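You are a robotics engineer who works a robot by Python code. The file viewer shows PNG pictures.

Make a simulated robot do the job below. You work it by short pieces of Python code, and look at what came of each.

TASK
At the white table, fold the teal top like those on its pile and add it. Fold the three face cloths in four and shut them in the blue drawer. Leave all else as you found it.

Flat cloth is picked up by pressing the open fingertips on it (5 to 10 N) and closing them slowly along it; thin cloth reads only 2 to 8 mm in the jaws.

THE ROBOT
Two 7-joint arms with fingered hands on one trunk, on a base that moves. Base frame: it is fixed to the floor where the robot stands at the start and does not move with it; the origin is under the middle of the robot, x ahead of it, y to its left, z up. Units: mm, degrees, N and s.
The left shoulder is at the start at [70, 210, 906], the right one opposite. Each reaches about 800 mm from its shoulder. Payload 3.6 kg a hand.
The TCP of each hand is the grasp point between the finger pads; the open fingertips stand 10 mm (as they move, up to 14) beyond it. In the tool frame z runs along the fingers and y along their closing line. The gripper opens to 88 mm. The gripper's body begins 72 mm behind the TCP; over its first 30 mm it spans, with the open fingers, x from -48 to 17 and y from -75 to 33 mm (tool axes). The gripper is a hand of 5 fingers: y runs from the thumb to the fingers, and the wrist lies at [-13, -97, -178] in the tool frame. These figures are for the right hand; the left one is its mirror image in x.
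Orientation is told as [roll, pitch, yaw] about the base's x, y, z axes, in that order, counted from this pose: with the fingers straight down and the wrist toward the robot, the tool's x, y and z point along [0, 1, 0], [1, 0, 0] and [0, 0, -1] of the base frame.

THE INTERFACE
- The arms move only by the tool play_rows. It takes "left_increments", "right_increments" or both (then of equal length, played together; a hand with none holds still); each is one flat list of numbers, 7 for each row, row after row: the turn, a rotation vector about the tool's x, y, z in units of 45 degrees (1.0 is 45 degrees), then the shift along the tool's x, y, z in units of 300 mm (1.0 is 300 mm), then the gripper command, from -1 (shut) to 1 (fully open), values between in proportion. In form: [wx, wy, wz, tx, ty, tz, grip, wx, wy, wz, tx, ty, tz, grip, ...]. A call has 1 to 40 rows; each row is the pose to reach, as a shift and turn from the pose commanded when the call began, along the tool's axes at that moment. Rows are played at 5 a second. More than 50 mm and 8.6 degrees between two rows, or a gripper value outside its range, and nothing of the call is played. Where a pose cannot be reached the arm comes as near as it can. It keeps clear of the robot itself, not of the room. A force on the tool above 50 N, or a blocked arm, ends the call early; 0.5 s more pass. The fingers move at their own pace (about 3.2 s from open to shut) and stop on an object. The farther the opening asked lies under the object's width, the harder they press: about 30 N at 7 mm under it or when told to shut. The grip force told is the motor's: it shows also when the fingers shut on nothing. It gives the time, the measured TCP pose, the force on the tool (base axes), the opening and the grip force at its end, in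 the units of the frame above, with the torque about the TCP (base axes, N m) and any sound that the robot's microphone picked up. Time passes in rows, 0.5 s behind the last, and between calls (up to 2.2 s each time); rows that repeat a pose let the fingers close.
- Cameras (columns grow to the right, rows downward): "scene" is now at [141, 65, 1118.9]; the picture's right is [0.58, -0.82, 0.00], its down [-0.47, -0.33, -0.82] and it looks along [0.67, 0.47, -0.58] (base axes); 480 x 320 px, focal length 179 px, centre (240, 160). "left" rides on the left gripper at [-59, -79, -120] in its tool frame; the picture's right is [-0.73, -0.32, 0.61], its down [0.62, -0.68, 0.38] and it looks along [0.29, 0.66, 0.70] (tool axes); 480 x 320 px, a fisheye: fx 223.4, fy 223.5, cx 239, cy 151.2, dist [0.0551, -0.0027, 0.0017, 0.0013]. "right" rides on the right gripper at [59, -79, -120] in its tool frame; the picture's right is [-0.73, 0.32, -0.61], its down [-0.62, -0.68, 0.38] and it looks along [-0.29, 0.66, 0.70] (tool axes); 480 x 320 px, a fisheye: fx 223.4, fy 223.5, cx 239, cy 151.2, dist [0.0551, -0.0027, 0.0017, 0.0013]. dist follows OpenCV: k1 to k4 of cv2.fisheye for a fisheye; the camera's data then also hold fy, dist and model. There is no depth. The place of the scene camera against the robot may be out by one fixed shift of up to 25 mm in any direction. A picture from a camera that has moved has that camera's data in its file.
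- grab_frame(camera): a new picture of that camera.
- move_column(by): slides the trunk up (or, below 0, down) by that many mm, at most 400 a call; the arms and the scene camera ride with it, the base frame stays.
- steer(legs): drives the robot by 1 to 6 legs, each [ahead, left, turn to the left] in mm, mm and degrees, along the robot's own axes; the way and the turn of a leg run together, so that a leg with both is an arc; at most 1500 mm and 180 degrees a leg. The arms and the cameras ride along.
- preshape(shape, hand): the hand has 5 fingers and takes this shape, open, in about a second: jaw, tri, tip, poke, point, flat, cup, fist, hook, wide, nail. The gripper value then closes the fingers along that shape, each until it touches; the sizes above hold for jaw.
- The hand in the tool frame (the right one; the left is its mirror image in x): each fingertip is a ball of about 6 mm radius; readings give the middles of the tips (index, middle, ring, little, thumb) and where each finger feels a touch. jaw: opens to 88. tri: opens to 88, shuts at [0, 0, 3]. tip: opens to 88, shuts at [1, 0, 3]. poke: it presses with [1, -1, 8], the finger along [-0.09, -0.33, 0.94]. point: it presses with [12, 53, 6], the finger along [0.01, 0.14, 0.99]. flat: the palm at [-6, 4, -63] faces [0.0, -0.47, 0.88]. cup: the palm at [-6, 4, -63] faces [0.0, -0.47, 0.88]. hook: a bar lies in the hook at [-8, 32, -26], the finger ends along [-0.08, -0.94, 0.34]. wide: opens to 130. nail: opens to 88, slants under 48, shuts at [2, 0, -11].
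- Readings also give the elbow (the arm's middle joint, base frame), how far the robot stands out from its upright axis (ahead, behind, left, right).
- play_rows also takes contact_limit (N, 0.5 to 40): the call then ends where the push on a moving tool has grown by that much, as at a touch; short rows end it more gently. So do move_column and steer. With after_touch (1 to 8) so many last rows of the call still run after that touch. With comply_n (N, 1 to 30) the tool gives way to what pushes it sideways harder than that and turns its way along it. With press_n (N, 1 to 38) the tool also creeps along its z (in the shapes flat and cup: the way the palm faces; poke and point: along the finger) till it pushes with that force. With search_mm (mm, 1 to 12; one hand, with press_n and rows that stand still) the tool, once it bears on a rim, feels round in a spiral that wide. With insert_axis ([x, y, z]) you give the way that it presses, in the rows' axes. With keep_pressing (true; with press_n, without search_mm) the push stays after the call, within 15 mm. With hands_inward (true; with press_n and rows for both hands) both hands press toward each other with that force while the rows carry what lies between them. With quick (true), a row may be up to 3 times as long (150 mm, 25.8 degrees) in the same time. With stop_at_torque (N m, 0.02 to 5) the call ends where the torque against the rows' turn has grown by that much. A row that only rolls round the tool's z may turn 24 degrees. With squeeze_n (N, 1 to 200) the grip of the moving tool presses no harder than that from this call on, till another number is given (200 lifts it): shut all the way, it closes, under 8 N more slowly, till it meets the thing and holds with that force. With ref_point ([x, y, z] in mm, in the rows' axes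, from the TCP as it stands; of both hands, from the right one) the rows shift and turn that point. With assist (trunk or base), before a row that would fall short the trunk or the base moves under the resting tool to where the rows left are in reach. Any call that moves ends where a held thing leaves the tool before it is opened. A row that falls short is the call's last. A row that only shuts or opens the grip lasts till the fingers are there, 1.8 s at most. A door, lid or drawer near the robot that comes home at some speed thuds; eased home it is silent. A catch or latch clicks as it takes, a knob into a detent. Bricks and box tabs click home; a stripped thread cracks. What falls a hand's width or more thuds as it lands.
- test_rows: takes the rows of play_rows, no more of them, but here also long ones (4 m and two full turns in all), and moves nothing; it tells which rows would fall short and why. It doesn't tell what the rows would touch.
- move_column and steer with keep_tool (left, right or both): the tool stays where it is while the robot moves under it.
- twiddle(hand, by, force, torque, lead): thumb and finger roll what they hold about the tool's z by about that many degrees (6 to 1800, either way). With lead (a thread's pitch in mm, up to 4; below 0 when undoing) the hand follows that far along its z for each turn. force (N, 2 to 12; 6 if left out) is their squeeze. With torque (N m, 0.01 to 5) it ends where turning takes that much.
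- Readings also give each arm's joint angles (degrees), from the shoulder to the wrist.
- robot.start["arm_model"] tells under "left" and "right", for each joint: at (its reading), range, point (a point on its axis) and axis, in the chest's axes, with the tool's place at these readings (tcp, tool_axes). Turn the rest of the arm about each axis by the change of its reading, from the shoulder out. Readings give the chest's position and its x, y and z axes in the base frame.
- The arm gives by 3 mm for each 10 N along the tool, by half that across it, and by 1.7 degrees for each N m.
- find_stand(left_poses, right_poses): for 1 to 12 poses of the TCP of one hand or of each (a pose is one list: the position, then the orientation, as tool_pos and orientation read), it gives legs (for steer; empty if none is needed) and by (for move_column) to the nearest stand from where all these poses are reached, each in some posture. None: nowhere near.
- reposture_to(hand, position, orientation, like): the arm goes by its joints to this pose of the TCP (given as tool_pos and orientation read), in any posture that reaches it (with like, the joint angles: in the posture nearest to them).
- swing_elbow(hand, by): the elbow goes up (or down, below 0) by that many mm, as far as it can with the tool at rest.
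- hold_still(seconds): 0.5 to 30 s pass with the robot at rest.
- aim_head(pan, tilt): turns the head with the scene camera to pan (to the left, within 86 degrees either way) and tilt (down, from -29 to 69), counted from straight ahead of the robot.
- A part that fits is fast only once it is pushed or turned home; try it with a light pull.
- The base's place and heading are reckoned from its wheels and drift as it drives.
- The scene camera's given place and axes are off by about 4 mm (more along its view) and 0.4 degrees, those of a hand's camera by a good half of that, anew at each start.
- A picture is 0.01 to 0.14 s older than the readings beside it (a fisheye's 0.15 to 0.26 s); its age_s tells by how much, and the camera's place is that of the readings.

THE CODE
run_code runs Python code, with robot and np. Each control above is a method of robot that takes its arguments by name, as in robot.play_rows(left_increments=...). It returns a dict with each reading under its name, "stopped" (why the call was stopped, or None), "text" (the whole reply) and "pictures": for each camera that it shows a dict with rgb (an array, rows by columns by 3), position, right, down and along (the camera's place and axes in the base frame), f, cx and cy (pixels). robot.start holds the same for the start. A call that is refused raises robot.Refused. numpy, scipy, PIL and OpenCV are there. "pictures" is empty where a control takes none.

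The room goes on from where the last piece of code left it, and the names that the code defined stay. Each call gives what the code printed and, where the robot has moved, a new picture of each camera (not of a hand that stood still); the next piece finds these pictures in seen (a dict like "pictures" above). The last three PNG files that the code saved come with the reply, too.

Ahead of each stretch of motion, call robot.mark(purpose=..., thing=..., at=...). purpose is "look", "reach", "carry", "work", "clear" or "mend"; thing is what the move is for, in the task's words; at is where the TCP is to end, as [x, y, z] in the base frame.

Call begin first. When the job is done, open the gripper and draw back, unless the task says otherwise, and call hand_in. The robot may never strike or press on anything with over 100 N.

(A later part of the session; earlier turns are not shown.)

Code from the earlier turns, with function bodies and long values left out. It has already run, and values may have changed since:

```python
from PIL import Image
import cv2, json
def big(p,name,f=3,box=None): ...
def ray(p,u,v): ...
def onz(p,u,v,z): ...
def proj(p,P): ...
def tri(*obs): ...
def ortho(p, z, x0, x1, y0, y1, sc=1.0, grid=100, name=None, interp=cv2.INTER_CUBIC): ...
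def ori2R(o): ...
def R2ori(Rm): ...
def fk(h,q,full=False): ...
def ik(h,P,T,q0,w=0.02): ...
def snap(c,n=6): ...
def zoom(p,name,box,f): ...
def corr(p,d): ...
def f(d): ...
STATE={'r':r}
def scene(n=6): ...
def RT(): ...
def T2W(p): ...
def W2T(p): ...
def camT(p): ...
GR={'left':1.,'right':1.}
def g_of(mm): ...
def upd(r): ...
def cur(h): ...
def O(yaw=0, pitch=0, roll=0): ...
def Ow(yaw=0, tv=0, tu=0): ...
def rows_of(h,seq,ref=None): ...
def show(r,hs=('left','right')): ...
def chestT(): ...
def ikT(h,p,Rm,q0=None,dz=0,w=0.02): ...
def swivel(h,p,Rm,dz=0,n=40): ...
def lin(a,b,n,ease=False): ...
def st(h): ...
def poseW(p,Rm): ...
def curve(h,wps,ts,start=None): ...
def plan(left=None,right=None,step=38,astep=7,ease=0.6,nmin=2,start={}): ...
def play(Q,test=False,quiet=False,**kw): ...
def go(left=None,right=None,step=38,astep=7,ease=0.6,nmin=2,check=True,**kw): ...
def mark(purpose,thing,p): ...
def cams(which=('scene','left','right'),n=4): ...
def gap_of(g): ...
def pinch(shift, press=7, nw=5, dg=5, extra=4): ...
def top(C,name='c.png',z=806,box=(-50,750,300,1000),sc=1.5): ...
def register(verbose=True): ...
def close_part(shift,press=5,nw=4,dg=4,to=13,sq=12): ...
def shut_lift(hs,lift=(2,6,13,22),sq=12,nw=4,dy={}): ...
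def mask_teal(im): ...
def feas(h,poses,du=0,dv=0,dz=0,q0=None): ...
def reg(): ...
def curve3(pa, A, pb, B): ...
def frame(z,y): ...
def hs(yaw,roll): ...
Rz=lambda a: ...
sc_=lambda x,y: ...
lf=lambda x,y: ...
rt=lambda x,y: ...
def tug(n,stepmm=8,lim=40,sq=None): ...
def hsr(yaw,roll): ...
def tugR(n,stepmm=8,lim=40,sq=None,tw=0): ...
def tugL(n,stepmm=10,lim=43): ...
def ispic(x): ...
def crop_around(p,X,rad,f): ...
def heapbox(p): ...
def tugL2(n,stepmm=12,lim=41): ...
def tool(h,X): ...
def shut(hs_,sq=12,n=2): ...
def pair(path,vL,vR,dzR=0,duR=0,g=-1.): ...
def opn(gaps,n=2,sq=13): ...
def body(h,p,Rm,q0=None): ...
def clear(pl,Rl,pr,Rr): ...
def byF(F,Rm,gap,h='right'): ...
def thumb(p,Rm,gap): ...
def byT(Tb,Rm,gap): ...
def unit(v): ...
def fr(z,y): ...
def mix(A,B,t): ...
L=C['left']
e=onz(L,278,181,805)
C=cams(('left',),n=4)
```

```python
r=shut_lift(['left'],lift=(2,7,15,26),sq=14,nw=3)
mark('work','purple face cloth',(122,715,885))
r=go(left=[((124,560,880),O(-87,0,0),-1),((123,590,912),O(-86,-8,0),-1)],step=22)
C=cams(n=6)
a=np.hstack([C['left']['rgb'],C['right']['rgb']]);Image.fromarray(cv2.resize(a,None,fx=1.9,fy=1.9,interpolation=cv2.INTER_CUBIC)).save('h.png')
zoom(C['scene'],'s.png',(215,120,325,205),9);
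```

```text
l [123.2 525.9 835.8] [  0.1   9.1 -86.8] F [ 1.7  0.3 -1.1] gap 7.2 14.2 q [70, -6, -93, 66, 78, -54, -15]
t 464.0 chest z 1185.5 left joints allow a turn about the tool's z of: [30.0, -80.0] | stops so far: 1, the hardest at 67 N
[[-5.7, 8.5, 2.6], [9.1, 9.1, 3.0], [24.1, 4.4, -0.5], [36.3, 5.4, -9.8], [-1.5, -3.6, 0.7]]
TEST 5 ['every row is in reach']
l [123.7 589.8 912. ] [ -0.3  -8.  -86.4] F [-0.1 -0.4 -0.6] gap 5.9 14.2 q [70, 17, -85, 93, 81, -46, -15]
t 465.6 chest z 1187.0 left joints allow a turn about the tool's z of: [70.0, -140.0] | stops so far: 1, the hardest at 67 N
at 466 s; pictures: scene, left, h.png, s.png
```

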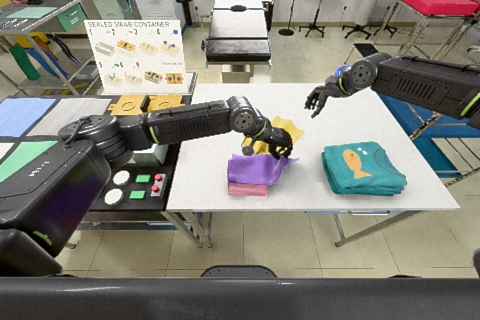

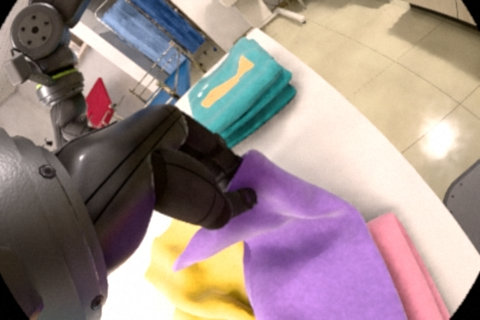

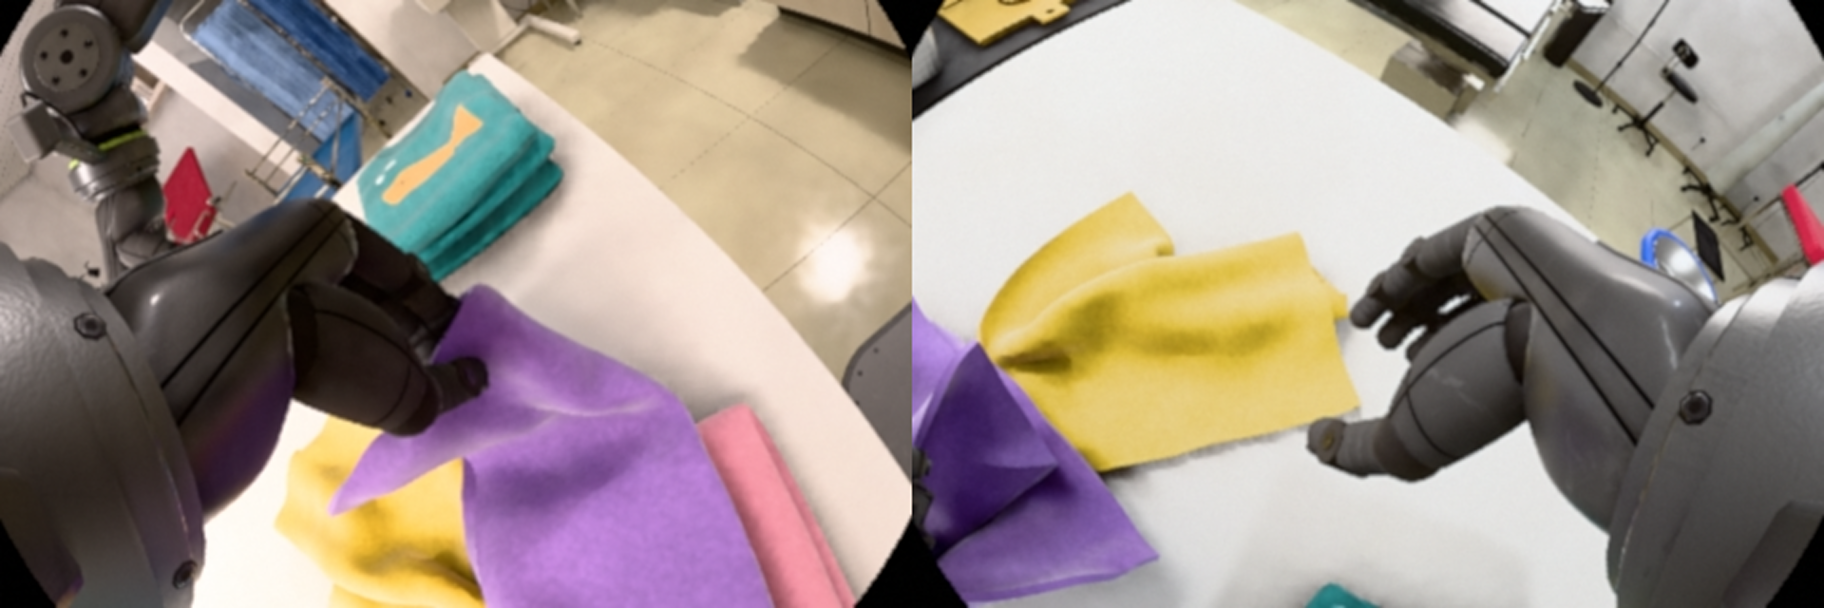

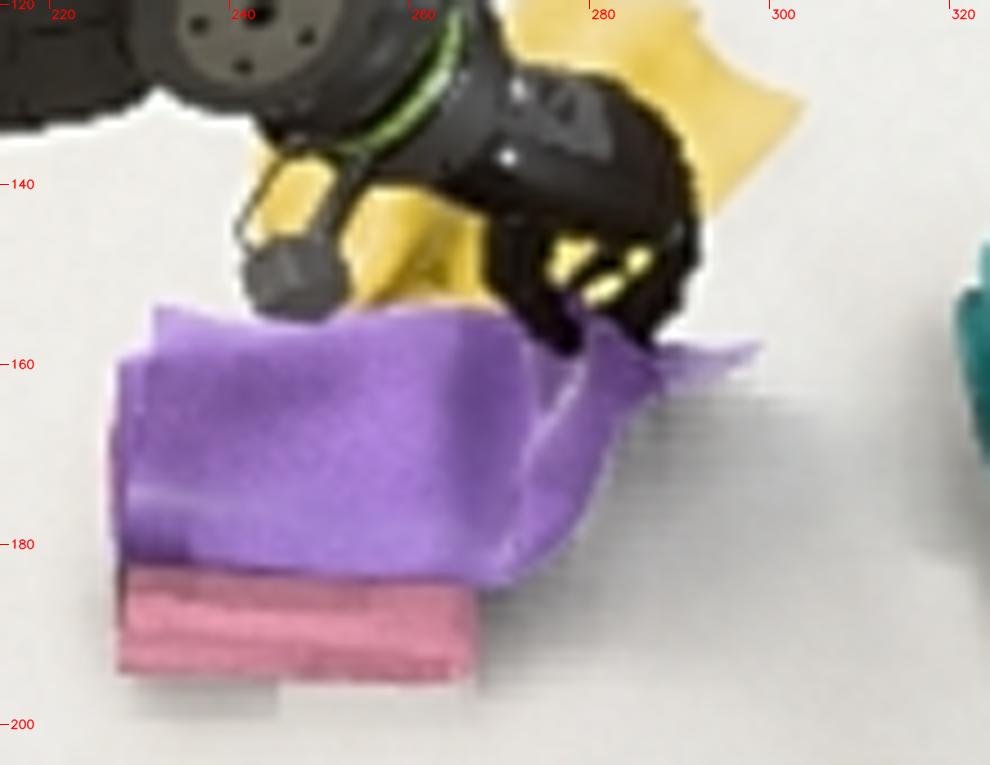

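```python
mark('mend','purple face cloth',(125,527,822))
r=go(left=[((124,556,882),O(-87,2,0),-1),((125,528,845),O(-87,9,0),-1),((125,524,825),O(-87,10,0),-1)],step=22)
C=cams(n=6)
a=np.hstack([C['left']['rgb'],C['right']['rgb']]);Image.fromarray(cv2.resize(a,None,fx=1.9,fy=1.9,interpolation=cv2.INTER_CUBIC)).save('h.png')
top(C,'c.png',z=812,box=(-20,300,430,830),sc=2.4)
```

```text
TEST 6 ['every row is in reach']
l [125.3 524.5 825.1] [  0.2   9.8 -86.9] F [ 1.1  1.6 -0.5] gap 4.0 14.0 q [68, -8, -93, 63, 78, -54, -17]
t 467.9 chest z 1187.0 left joints allow a turn about the tool's z of: [30.0, -80.0] | stops so far: 1, the hardest at 67 N
at 468 s; pictures: scene, left, h.png, c.png
```

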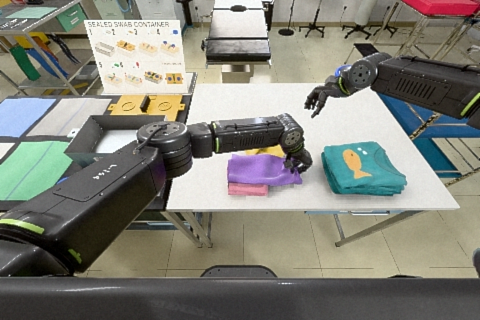

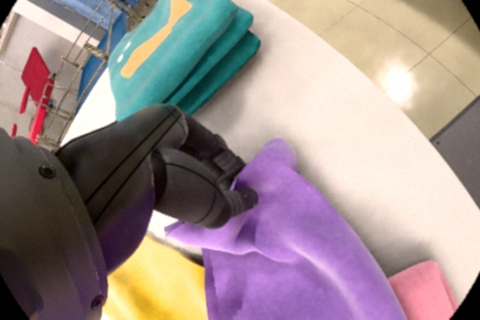

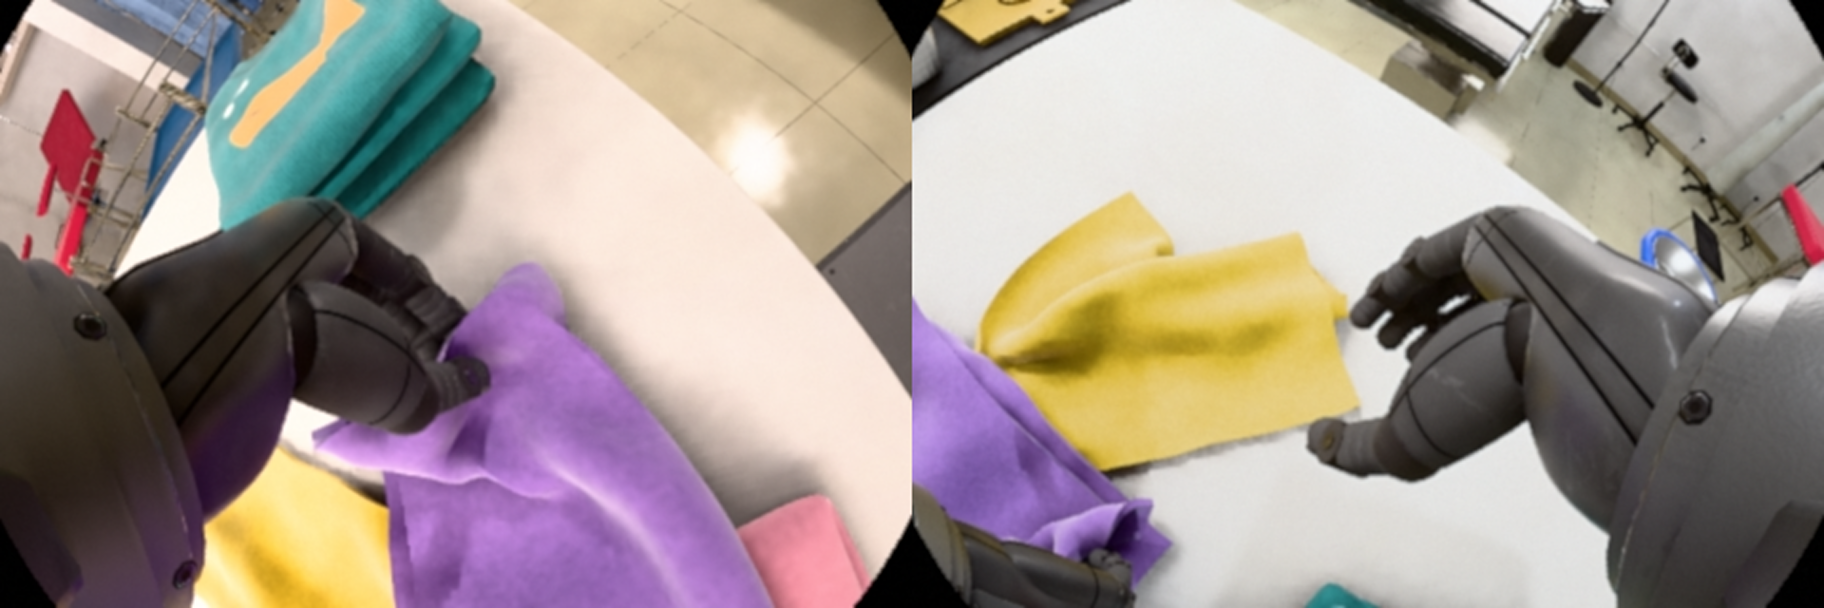

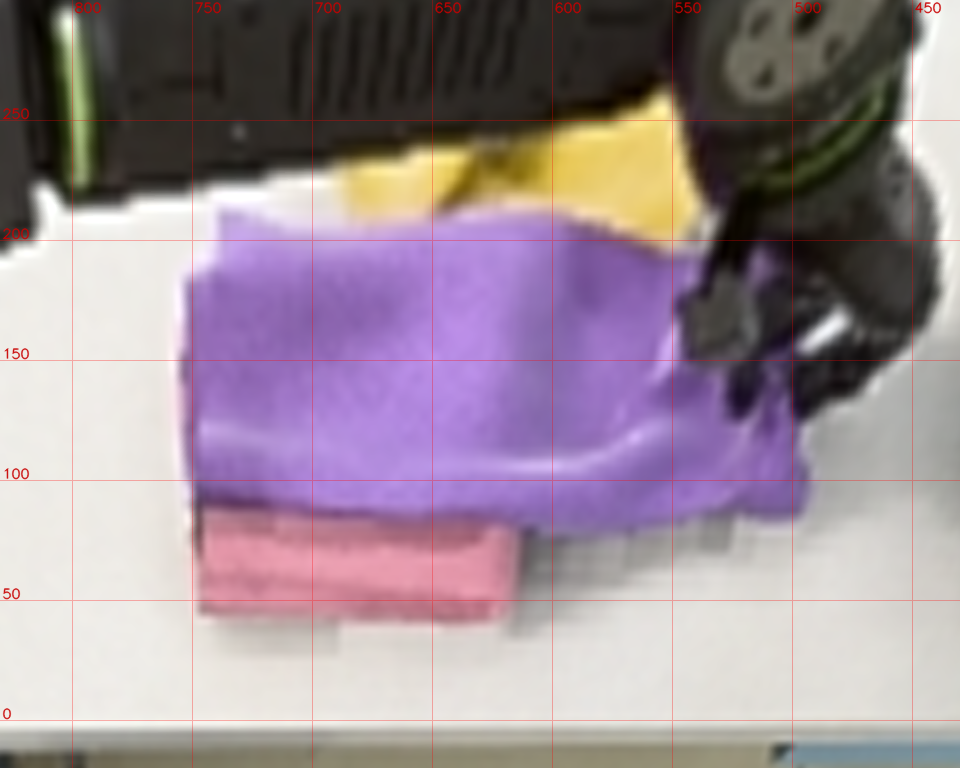

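```python
r=play({'left':[((125,v,z),O(-87,10,0),g_of(g)) for v,z,g in ((524,825,16),(521,826,24),(518,827,32),(514,828,40),(510,830,46),(508,832,46))]},squeeze_n=13)
C=cams(n=6)
zoom(C['left'],'b.png',(160,80,440,300),4);zoom(C['right'],'a.png',(0,200,180,320),5);
top(C,'c.png',z=812,box=(-20,300,430,830),sc=2.4)
```

```text
l [125.1 507.7 832.2] [  0.    9.9 -86.9] F [ 1.8  0.7 -0.8] gap 45.0 0.1 q [69, -11, -92, 59, 78, -55, -18]
t 469.6 chest z 1187.0 left joints allow a turn about the tool's z of: [20.0, -70.0] | stops so far: 1, the hardest at 67 N
at 470 s; pictures: scene, left, b.png, a.png, c.png
```

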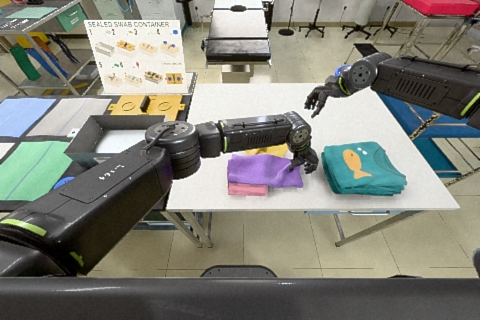

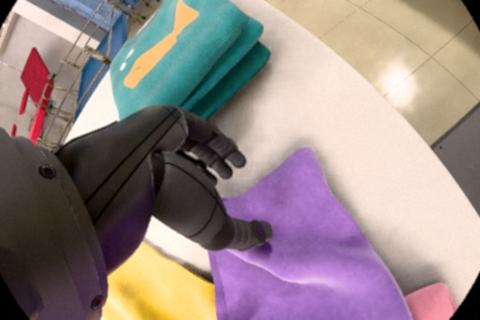

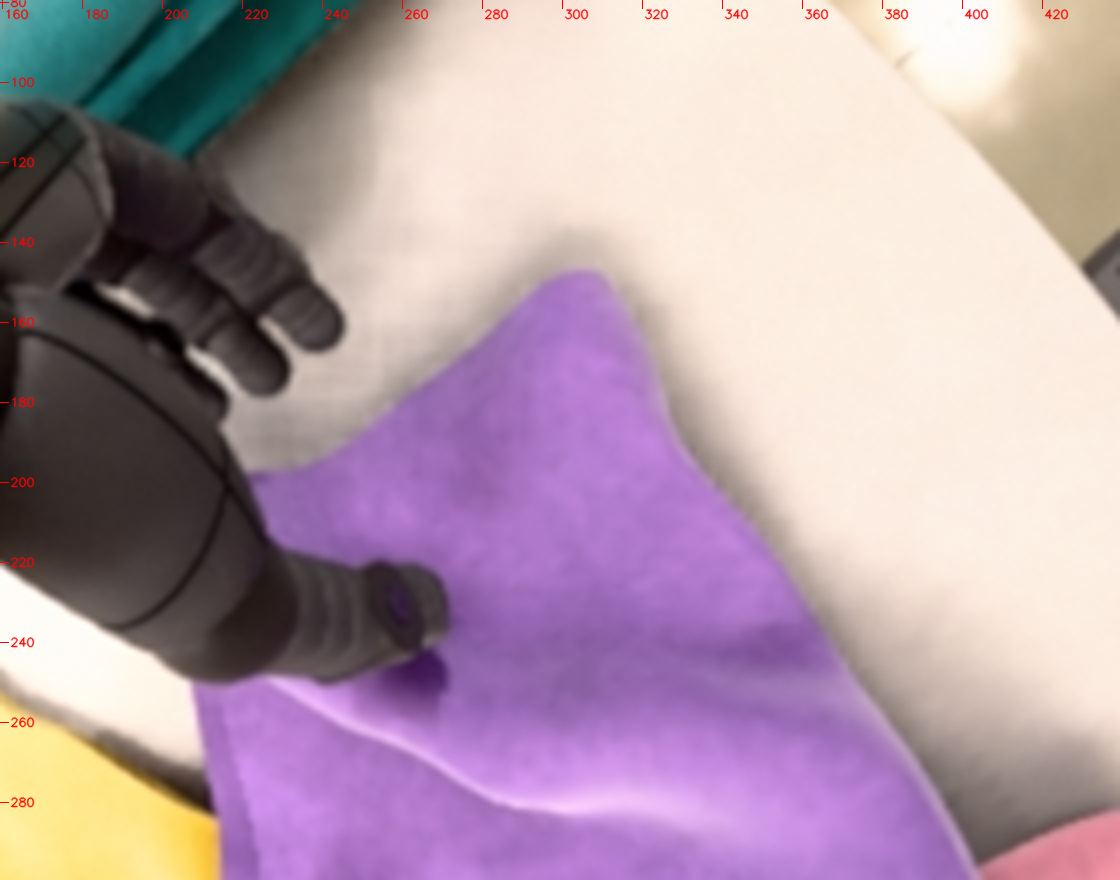

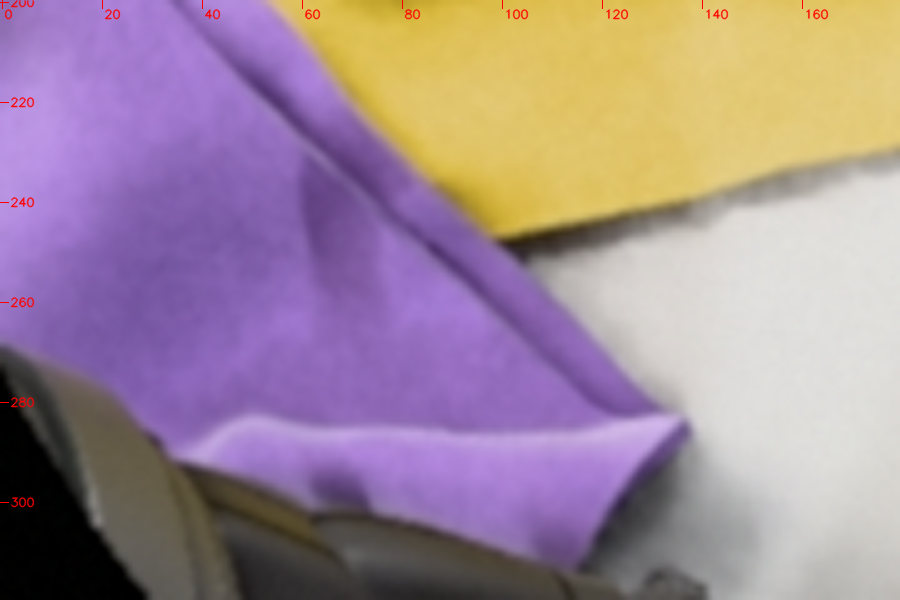

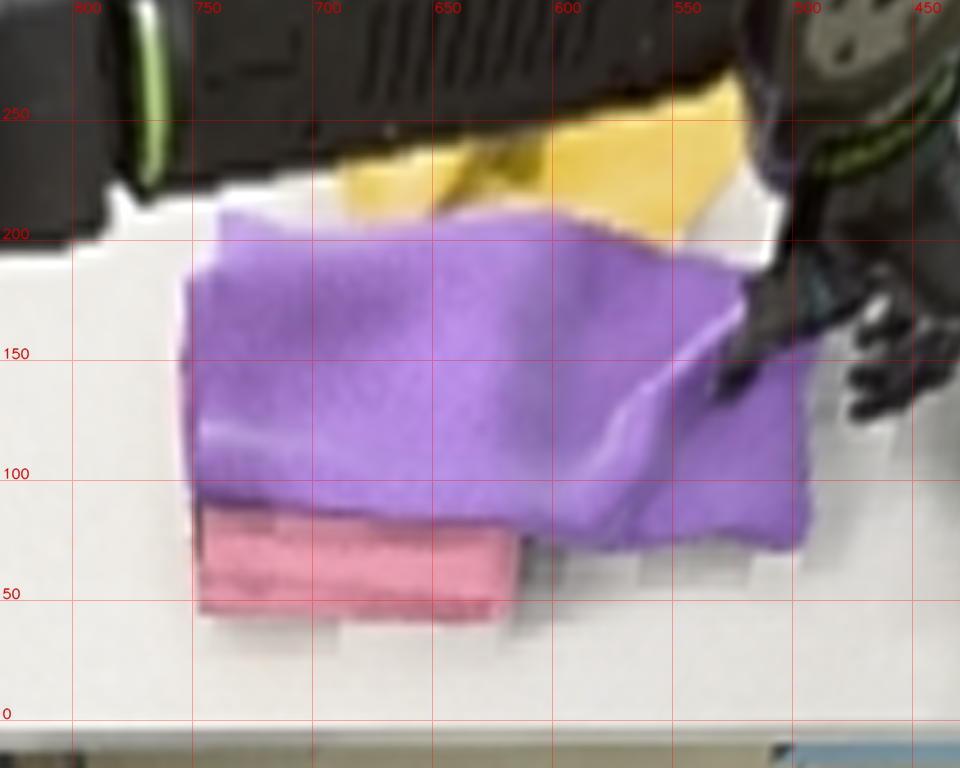

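```python
L=C['left']
for px in [(240,195),(258,181),(275,168)]: print(onz(L,*px,808))
def byFl(F,Rm,gap): return byF(F,Rm,gap,'left')
Rm=O(-87,10,0)
r=go(left=[(byFl((121,484.5,808.5),Rm,44),Rm,g_of(44))],step=12,quiet=True)
r=upd(robot.play_rows(left_increments=[0,0,0,0,0,0,GR['left']]*4,press_n=5));show(r,['left']);print(r['left_fingertips'],r.get('left_touch'))
p,Rm=cur('left');print([(p+Rm@np.array(f)).round(1) for f in r['left_fingertips']])
C=cams(('left',),n=4);zoom(C['left'],'b.png',(180,100,400,280),5);
```

```text
[141.1 496.2 808. ]
[121.3 495.  808. ]
[103.9 494.3 808. ]
TEST 2 ['every row is in reach']
l [117.5 510.9 814.8] [  0.    9.9 -86.9] F [ 2.  -0.4  5.4] gap 44.1 0.0 q [68, -11, -94, 60, 78, -53, -17]
t 471.4 chest z 1186.5 left_mean force: [2.05, -0.02, 3.38] | left_touch: [[-8.3, 30.0, 10.2], [5.6, 27.4, 9.7], -, -, -] | right_mean force: [1.15, -0.17, -1.62] | left joints allow a turn about the tool's z of: [20.0, -70.0] | stops so far: 1, the hardest at 67 N
[[-5.1, 27.6, 3.2], [9.0, 28.1, 2.2], [22.8, 29.4, -0.2], [35.7, 29.6, -10.0], [0.2, -28.6, 3.3]] [[-8.3, 30.0, 10.2], [5.6, 27.4, 9.7], None, None, None]
[array([113.9, 484. , 806.9]), array([128. , 484.1, 807.8]), array([141.8, 483.2, 809.9]), array([154.8, 482. , 819.6]), array([116.1, 539.6, 816.5])]
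at 471 s; pictures: scene, left, b.png
```

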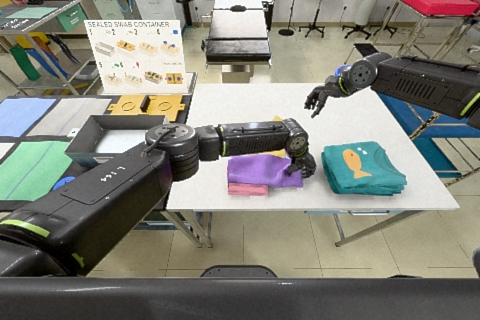

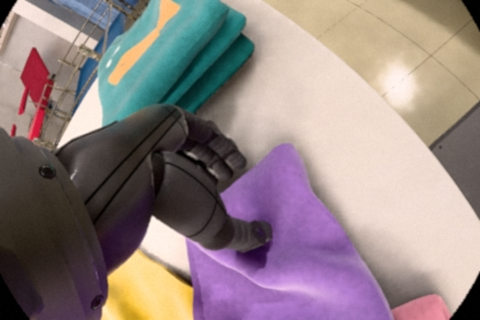

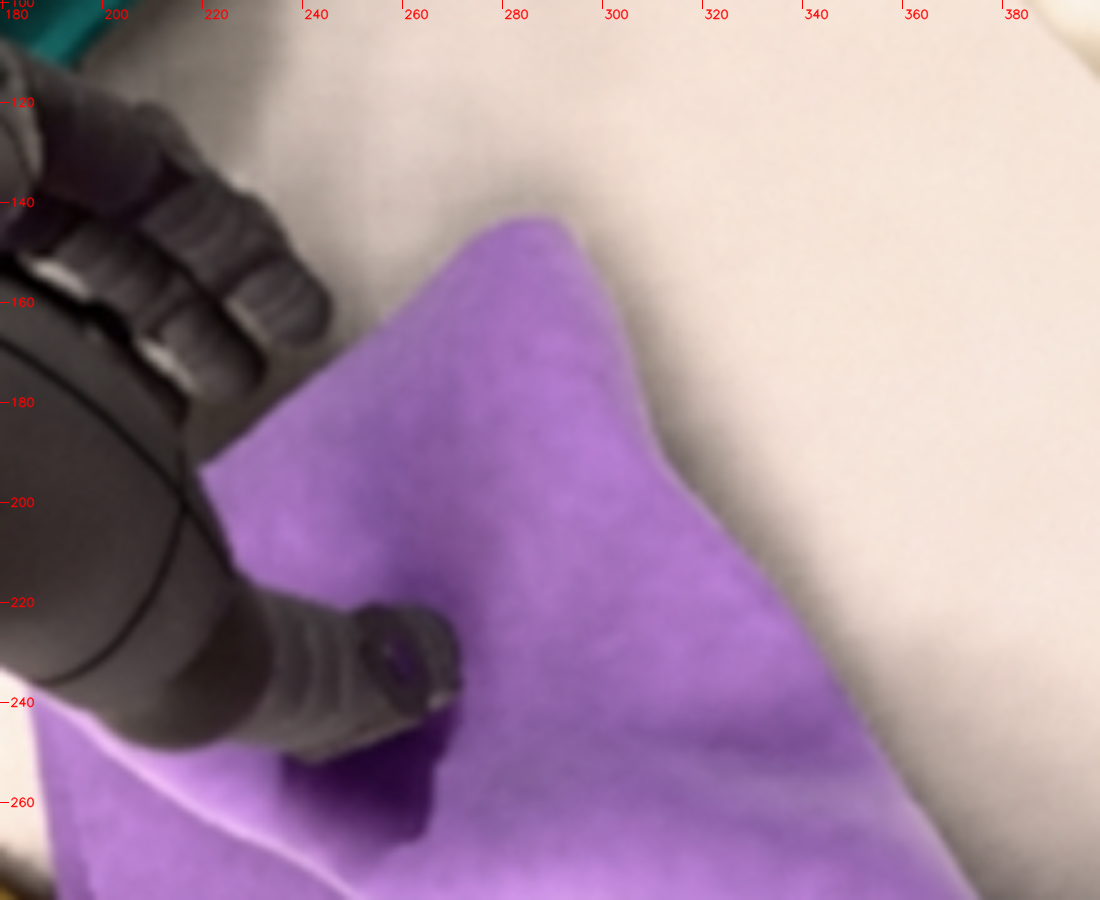

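```python
def scoop(h,Tb,yaw,g0=44,g1=15,dz=7.7,n=8,press=6,sq=14,pre=2):
    rows=[]
    for g in [g0]*pre+list(np.linspace(g0,g1,n+1)[1:])+[g1]:
        s=g+12;Rm=O(yaw,np.degrees(np.arcsin(dz/s)),0)
        rows.append((np.array(Tb,float)-Rm@np.array([0,-s/2,3]),Rm,g_of(g)))
    r=play({h:rows},press_n=press,squeeze_n=sq)
    p,Rm=cur(h);print([(p+Rm@np.array(f)).round(1) for f in r[h+'_fingertips']],r.get(h+'_touch'))
    return r
r=scoop('left',(116.1,539.6,814.6),-87)
C=cams(n=4);zoom(C['left'],'b.png',(160,80,440,300),4);zoom(C['right'],'a.png',(0,200,180,320),5);zoom(C['scene'],'s.png',(255,135,325,200),12);
```

```text
l [116.8 526.3 812.1] [  0.   16.7 -86.8] F [ 2.4 -0.6  2.9] gap 14.2 5.4 q [69, -12, -96, 58, 78, -59, -16]
t 474.2 chest z 1186.4 left_touch: [[-8.4, 10.8, 9.6], -, -, -, -] | left joints allow a turn about the tool's z of: [20.0, -70.0] | stops so far: 1, the hardest at 67 N
[array([112. , 516.5, 806.4]), array([126.3, 515.6, 806.9]), array([142. , 518.4, 808.1]), array([153.4, 514.7, 818. ]), array([115.2, 533.3, 813.2])] [[-8.4, 10.8, 9.6], None, None, None, None]
at 474 s; pictures: scene, left, b.png, a.png, s.png
```

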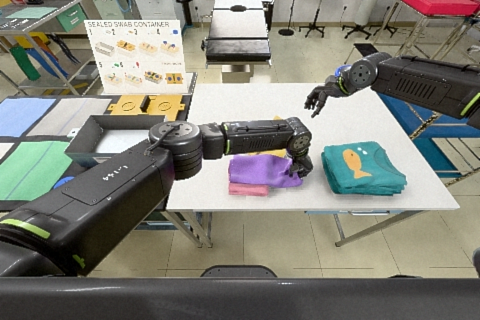

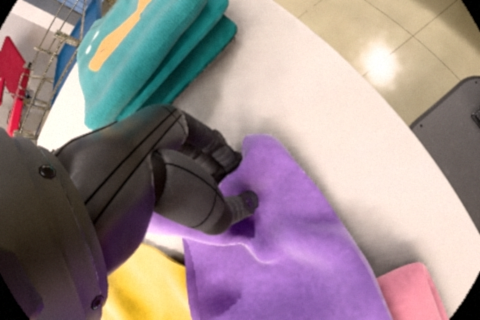

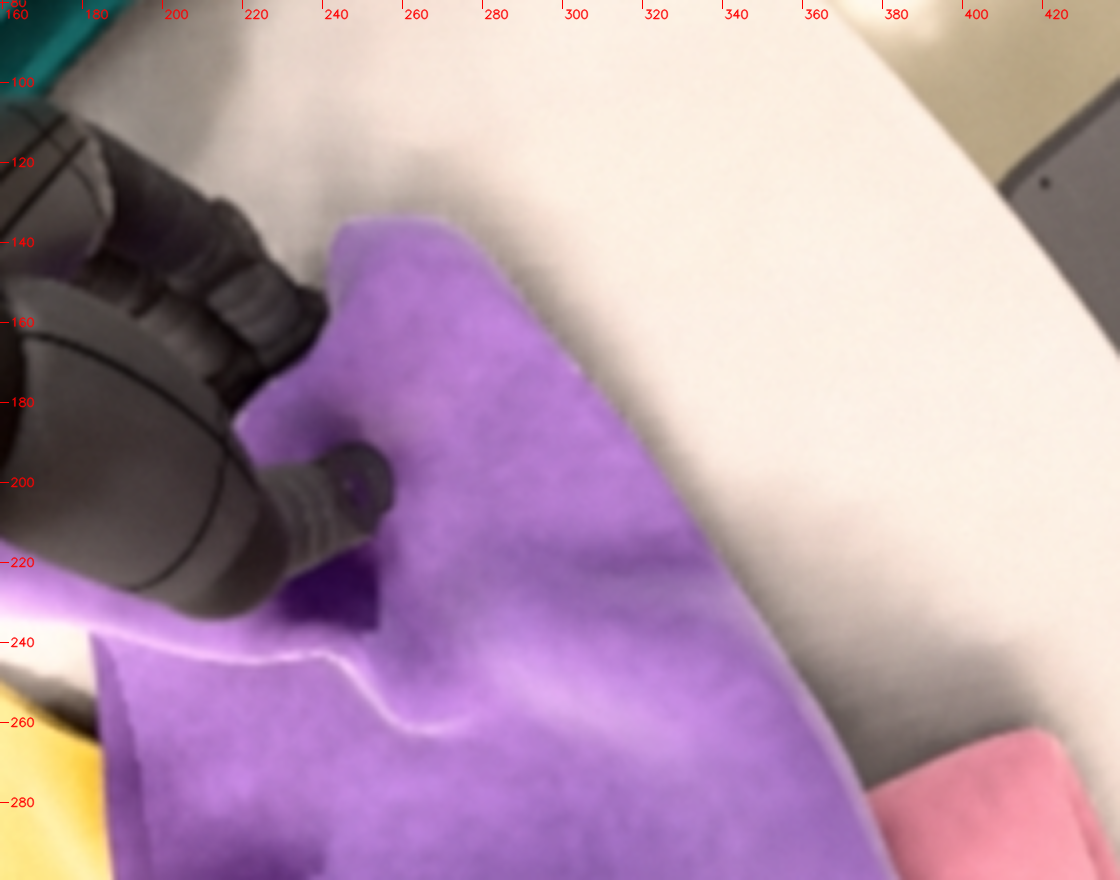

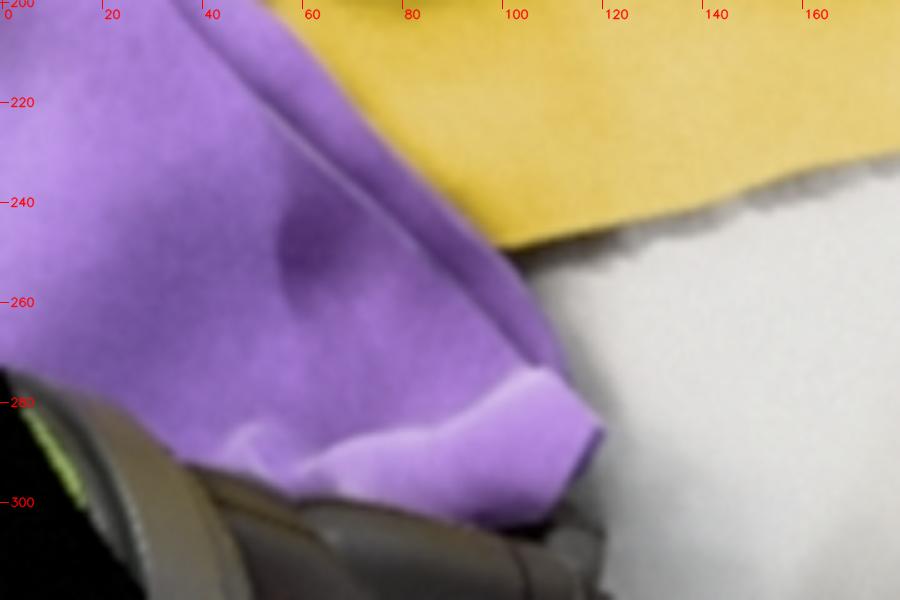

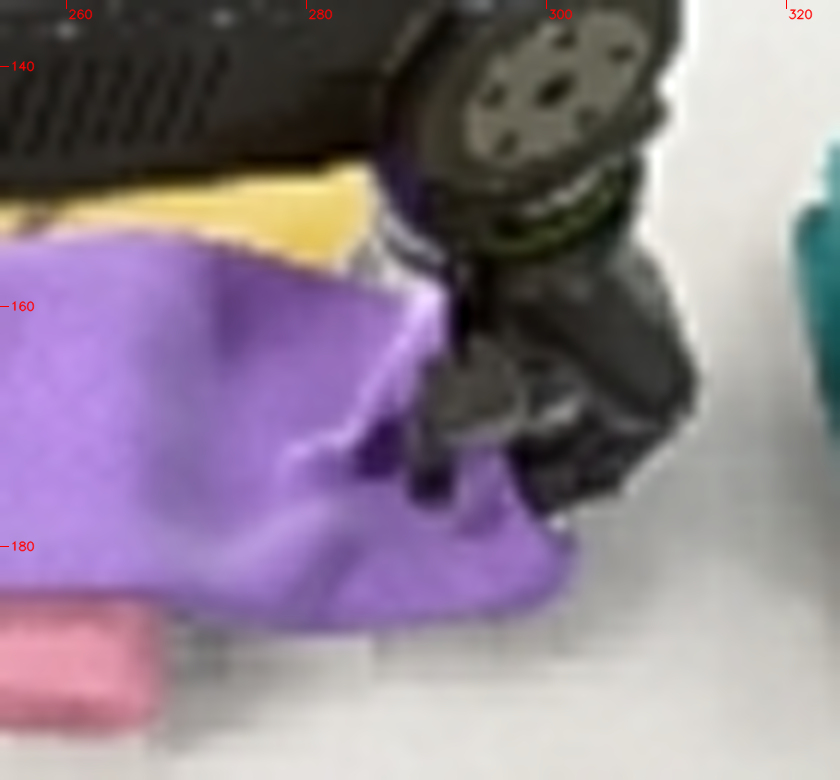

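```python
r=shut_lift(['left'],lift=(2,7,15,26),sq=14,nw=3)
mark('work','purple face cloth',(118,715,885))
r=go(left=[((118,560,880),O(-87,4,0),-1),((117,590,912),O(-86,-6,0),-1)],step=22)
C=cams(n=6)
a=np.hstack([C['left']['rgb'],C['right']['rgb']]);Image.fromarray(cv2.resize(a,None,fx=1.9,fy=1.9,interpolation=cv2.INTER_CUBIC)).save('h.png')
zoom(C['scene'],'s.png',(215,120,325,205),9);
```

```text
l [116.8 519.1 835.2] [ -0.   16.8 -86.9] F [ 2.9  1.4 -1.6] gap 4.3 13.7 q [69, -13, -91, 59, 75, -63, -15]
t 476.3 chest z 1187.0 left joints allow a turn about the tool's z of: [20.0, -70.0] | stops so far: 1, the hardest at 67 N
[[-4.8, 9.9, 4.0], [8.8, 8.9, 3.6], [23.0, 4.3, 0.0], [35.4, 5.2, -10.1], [-1.7, -5.3, 2.5]]
TEST 5 ['every row is in reach']
l [117.8 590.  912.2] [  0.   -5.9 -86.3] F [-0.1 -0.4 -1.1] gap 3.6 14.0 q [67, 16, -82, 94, 77, -51, -13]
t 478.1 chest z 1186.2 left joints allow a turn about the tool's z of: [70.0, -140.0] | stops so far: 1, the hardest at 67 N
at 479 s; pictures: scene, left, h.png, s.png
```

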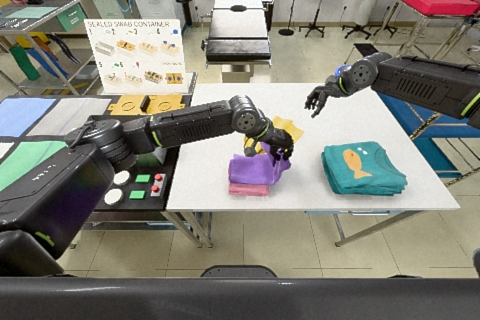

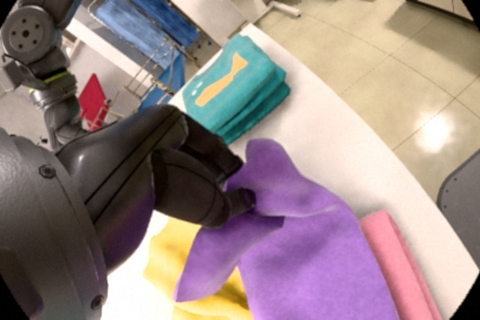

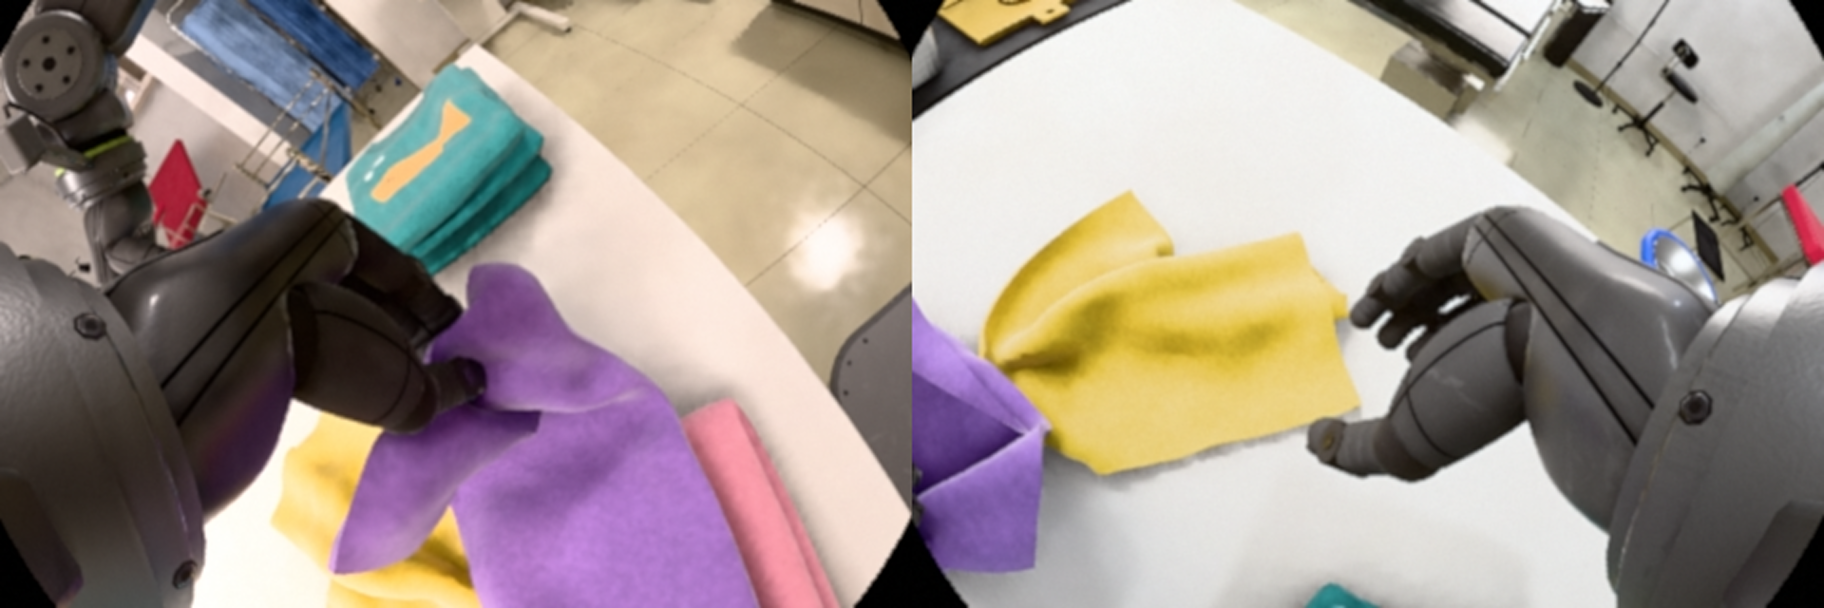

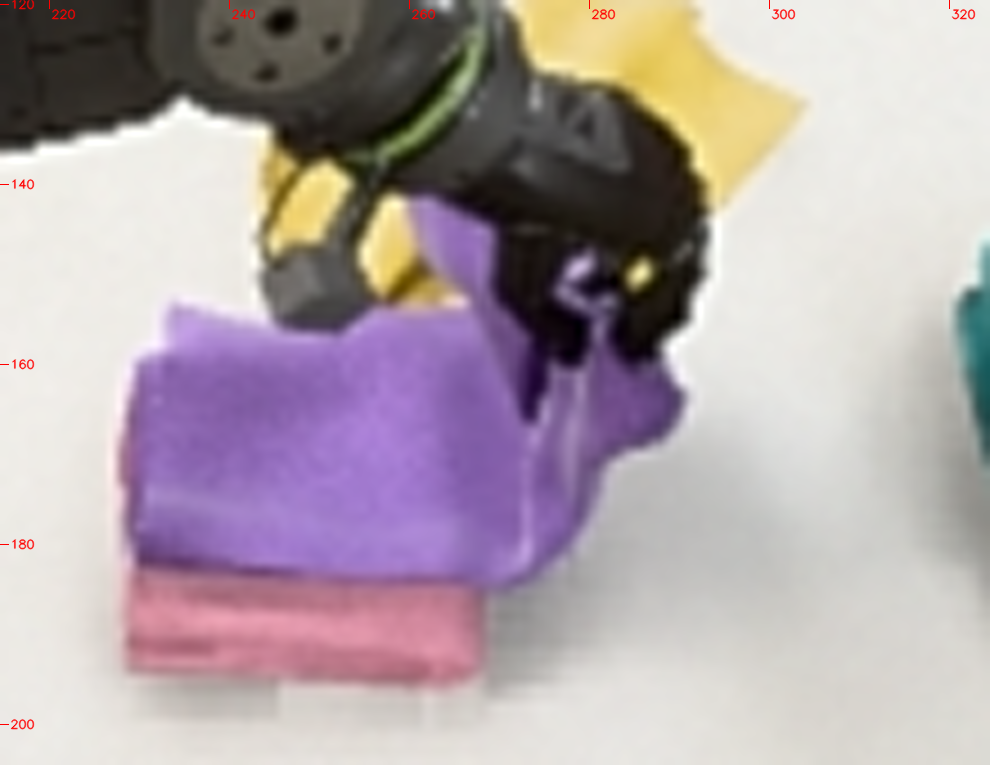

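```python
C=cams(n=10);S,L,R_=C['scene'],C['left'],C['right']
zoom(R_,'a.png',(0,150,150,320),6);zoom(L,'b.png',(160,120,380,320),4.5);
print(STATE['r']['left_fingertips'])
for X in [(196,492,806),(117,590,912),(180,590,900),(170,550,850)]: print(X,proj(R_,X).round(),proj(S,X).round(),proj(L,X).round())
for z in (803,820,840,860,880,900): print(z,onz(R_,65,299,z),onz(R_,71,226,z))
```

```text
[[-3.8, 9.7, 4.0], [9.4, 7.6, 3.5], [22.9, 2.8, 0.2], [36.4, 4.0, -10.6], [0.1, -3.6, 0.4]]
(196, 492, 806) [139. 280.] [297. 158.] [234. 191.]
(117, 590, 912) [-23. 283.] [278. 159.] [246. 193.]
(180, 590, 900) [ 28. 226.] [275. 145.] [199. 234.]
(170, 550, 850) [ 74. 268.] [285. 157.] [236. 207.]
803 [122.2 550.  803. ] [195.7 597.1 803. ]
820 [128.3 546.2 820. ] [197.5 590.5 820. ]
840 [135.5 541.7 840. ] [199.5 582.8 840. ]
860 [142.6 537.2 860. ] [201.6 575.  860. ]
880 [149.8 532.7 880. ] [203.6 567.2 880. ]
900 [156.9 528.2 900. ] [205.7 559.5 900. ]
at 479 s; pictures: a.png, b.png
```

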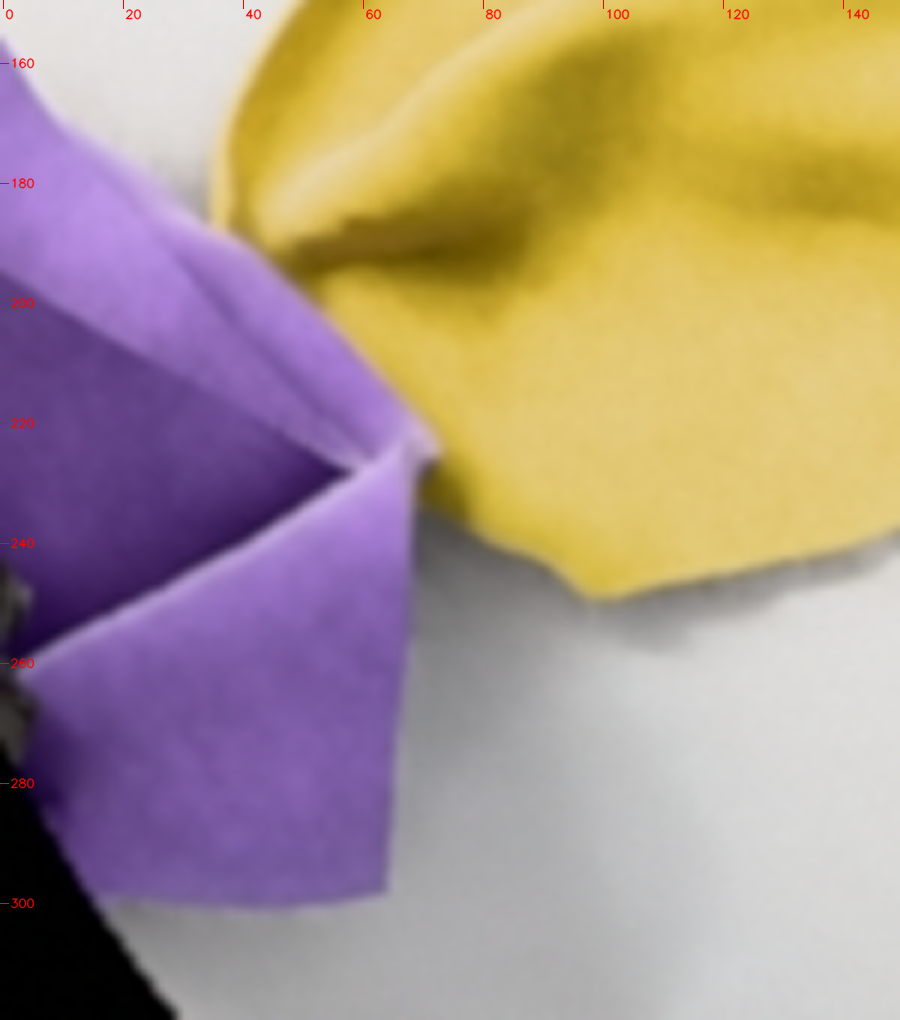

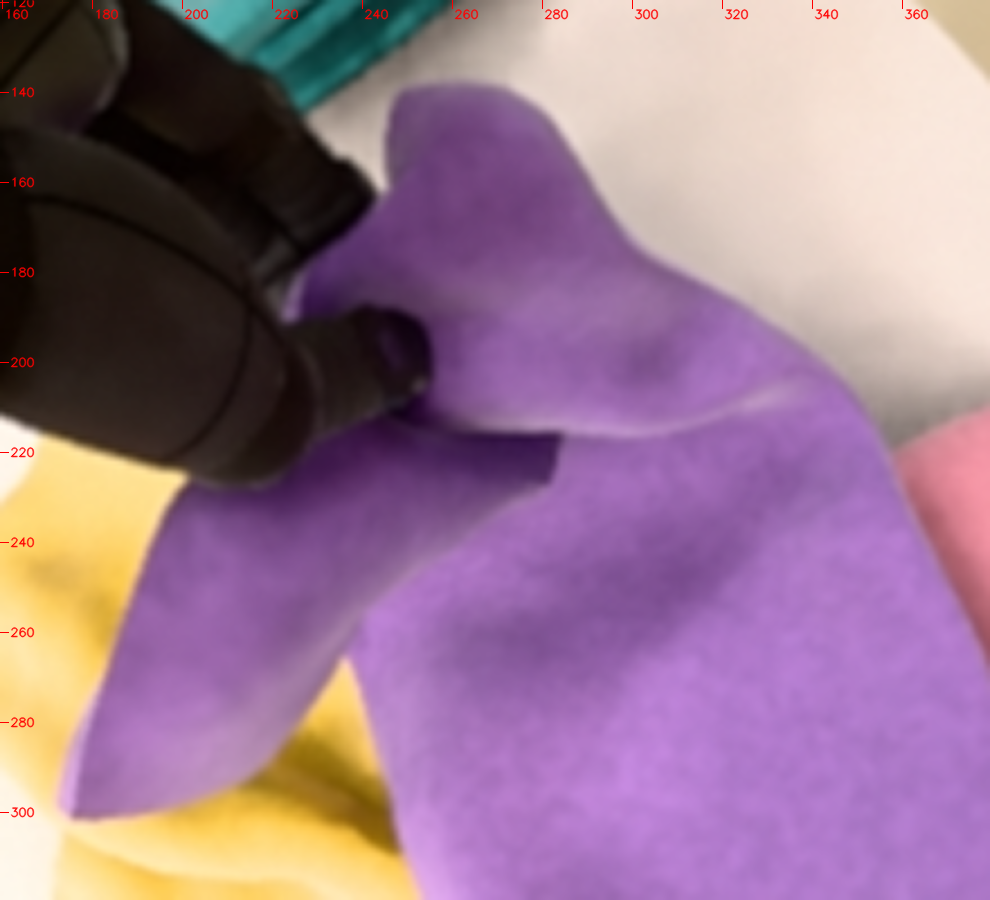

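```python
r=go(left=[((116,625,935),O(-82,-15,0),-1),((114,672,922),O(-78,-27,0),-1),((113,708,882),O(-80,-38,0),-1)],step=24)
C=cams(n=6)
a=np.hstack([C['left']['rgb'],C['right']['rgb']]);Image.fromarray(cv2.resize(a,None,fx=1.9,fy=1.9,interpolation=cv2.INTER_CUBIC)).save('h.png')
zoom(C['scene'],'s.png',(205,120,315,205),9);
```

```text
TEST 7 ['every row is in reach']
l [112.3 707.5 881.4] [ -0.  -38.2 -80. ] F [-3.6 -1.   2.3] gap 3.6 13.9 q [35, 41, -61, 104, 114, -29, -68]
t 481.4 chest z 1186.2 left joints allow a turn about the tool's z of: [170.0, -10.0] | stops so far: 1, the hardest at 67 N
at 481 s; pictures: scene, left, h.png, s.png
```

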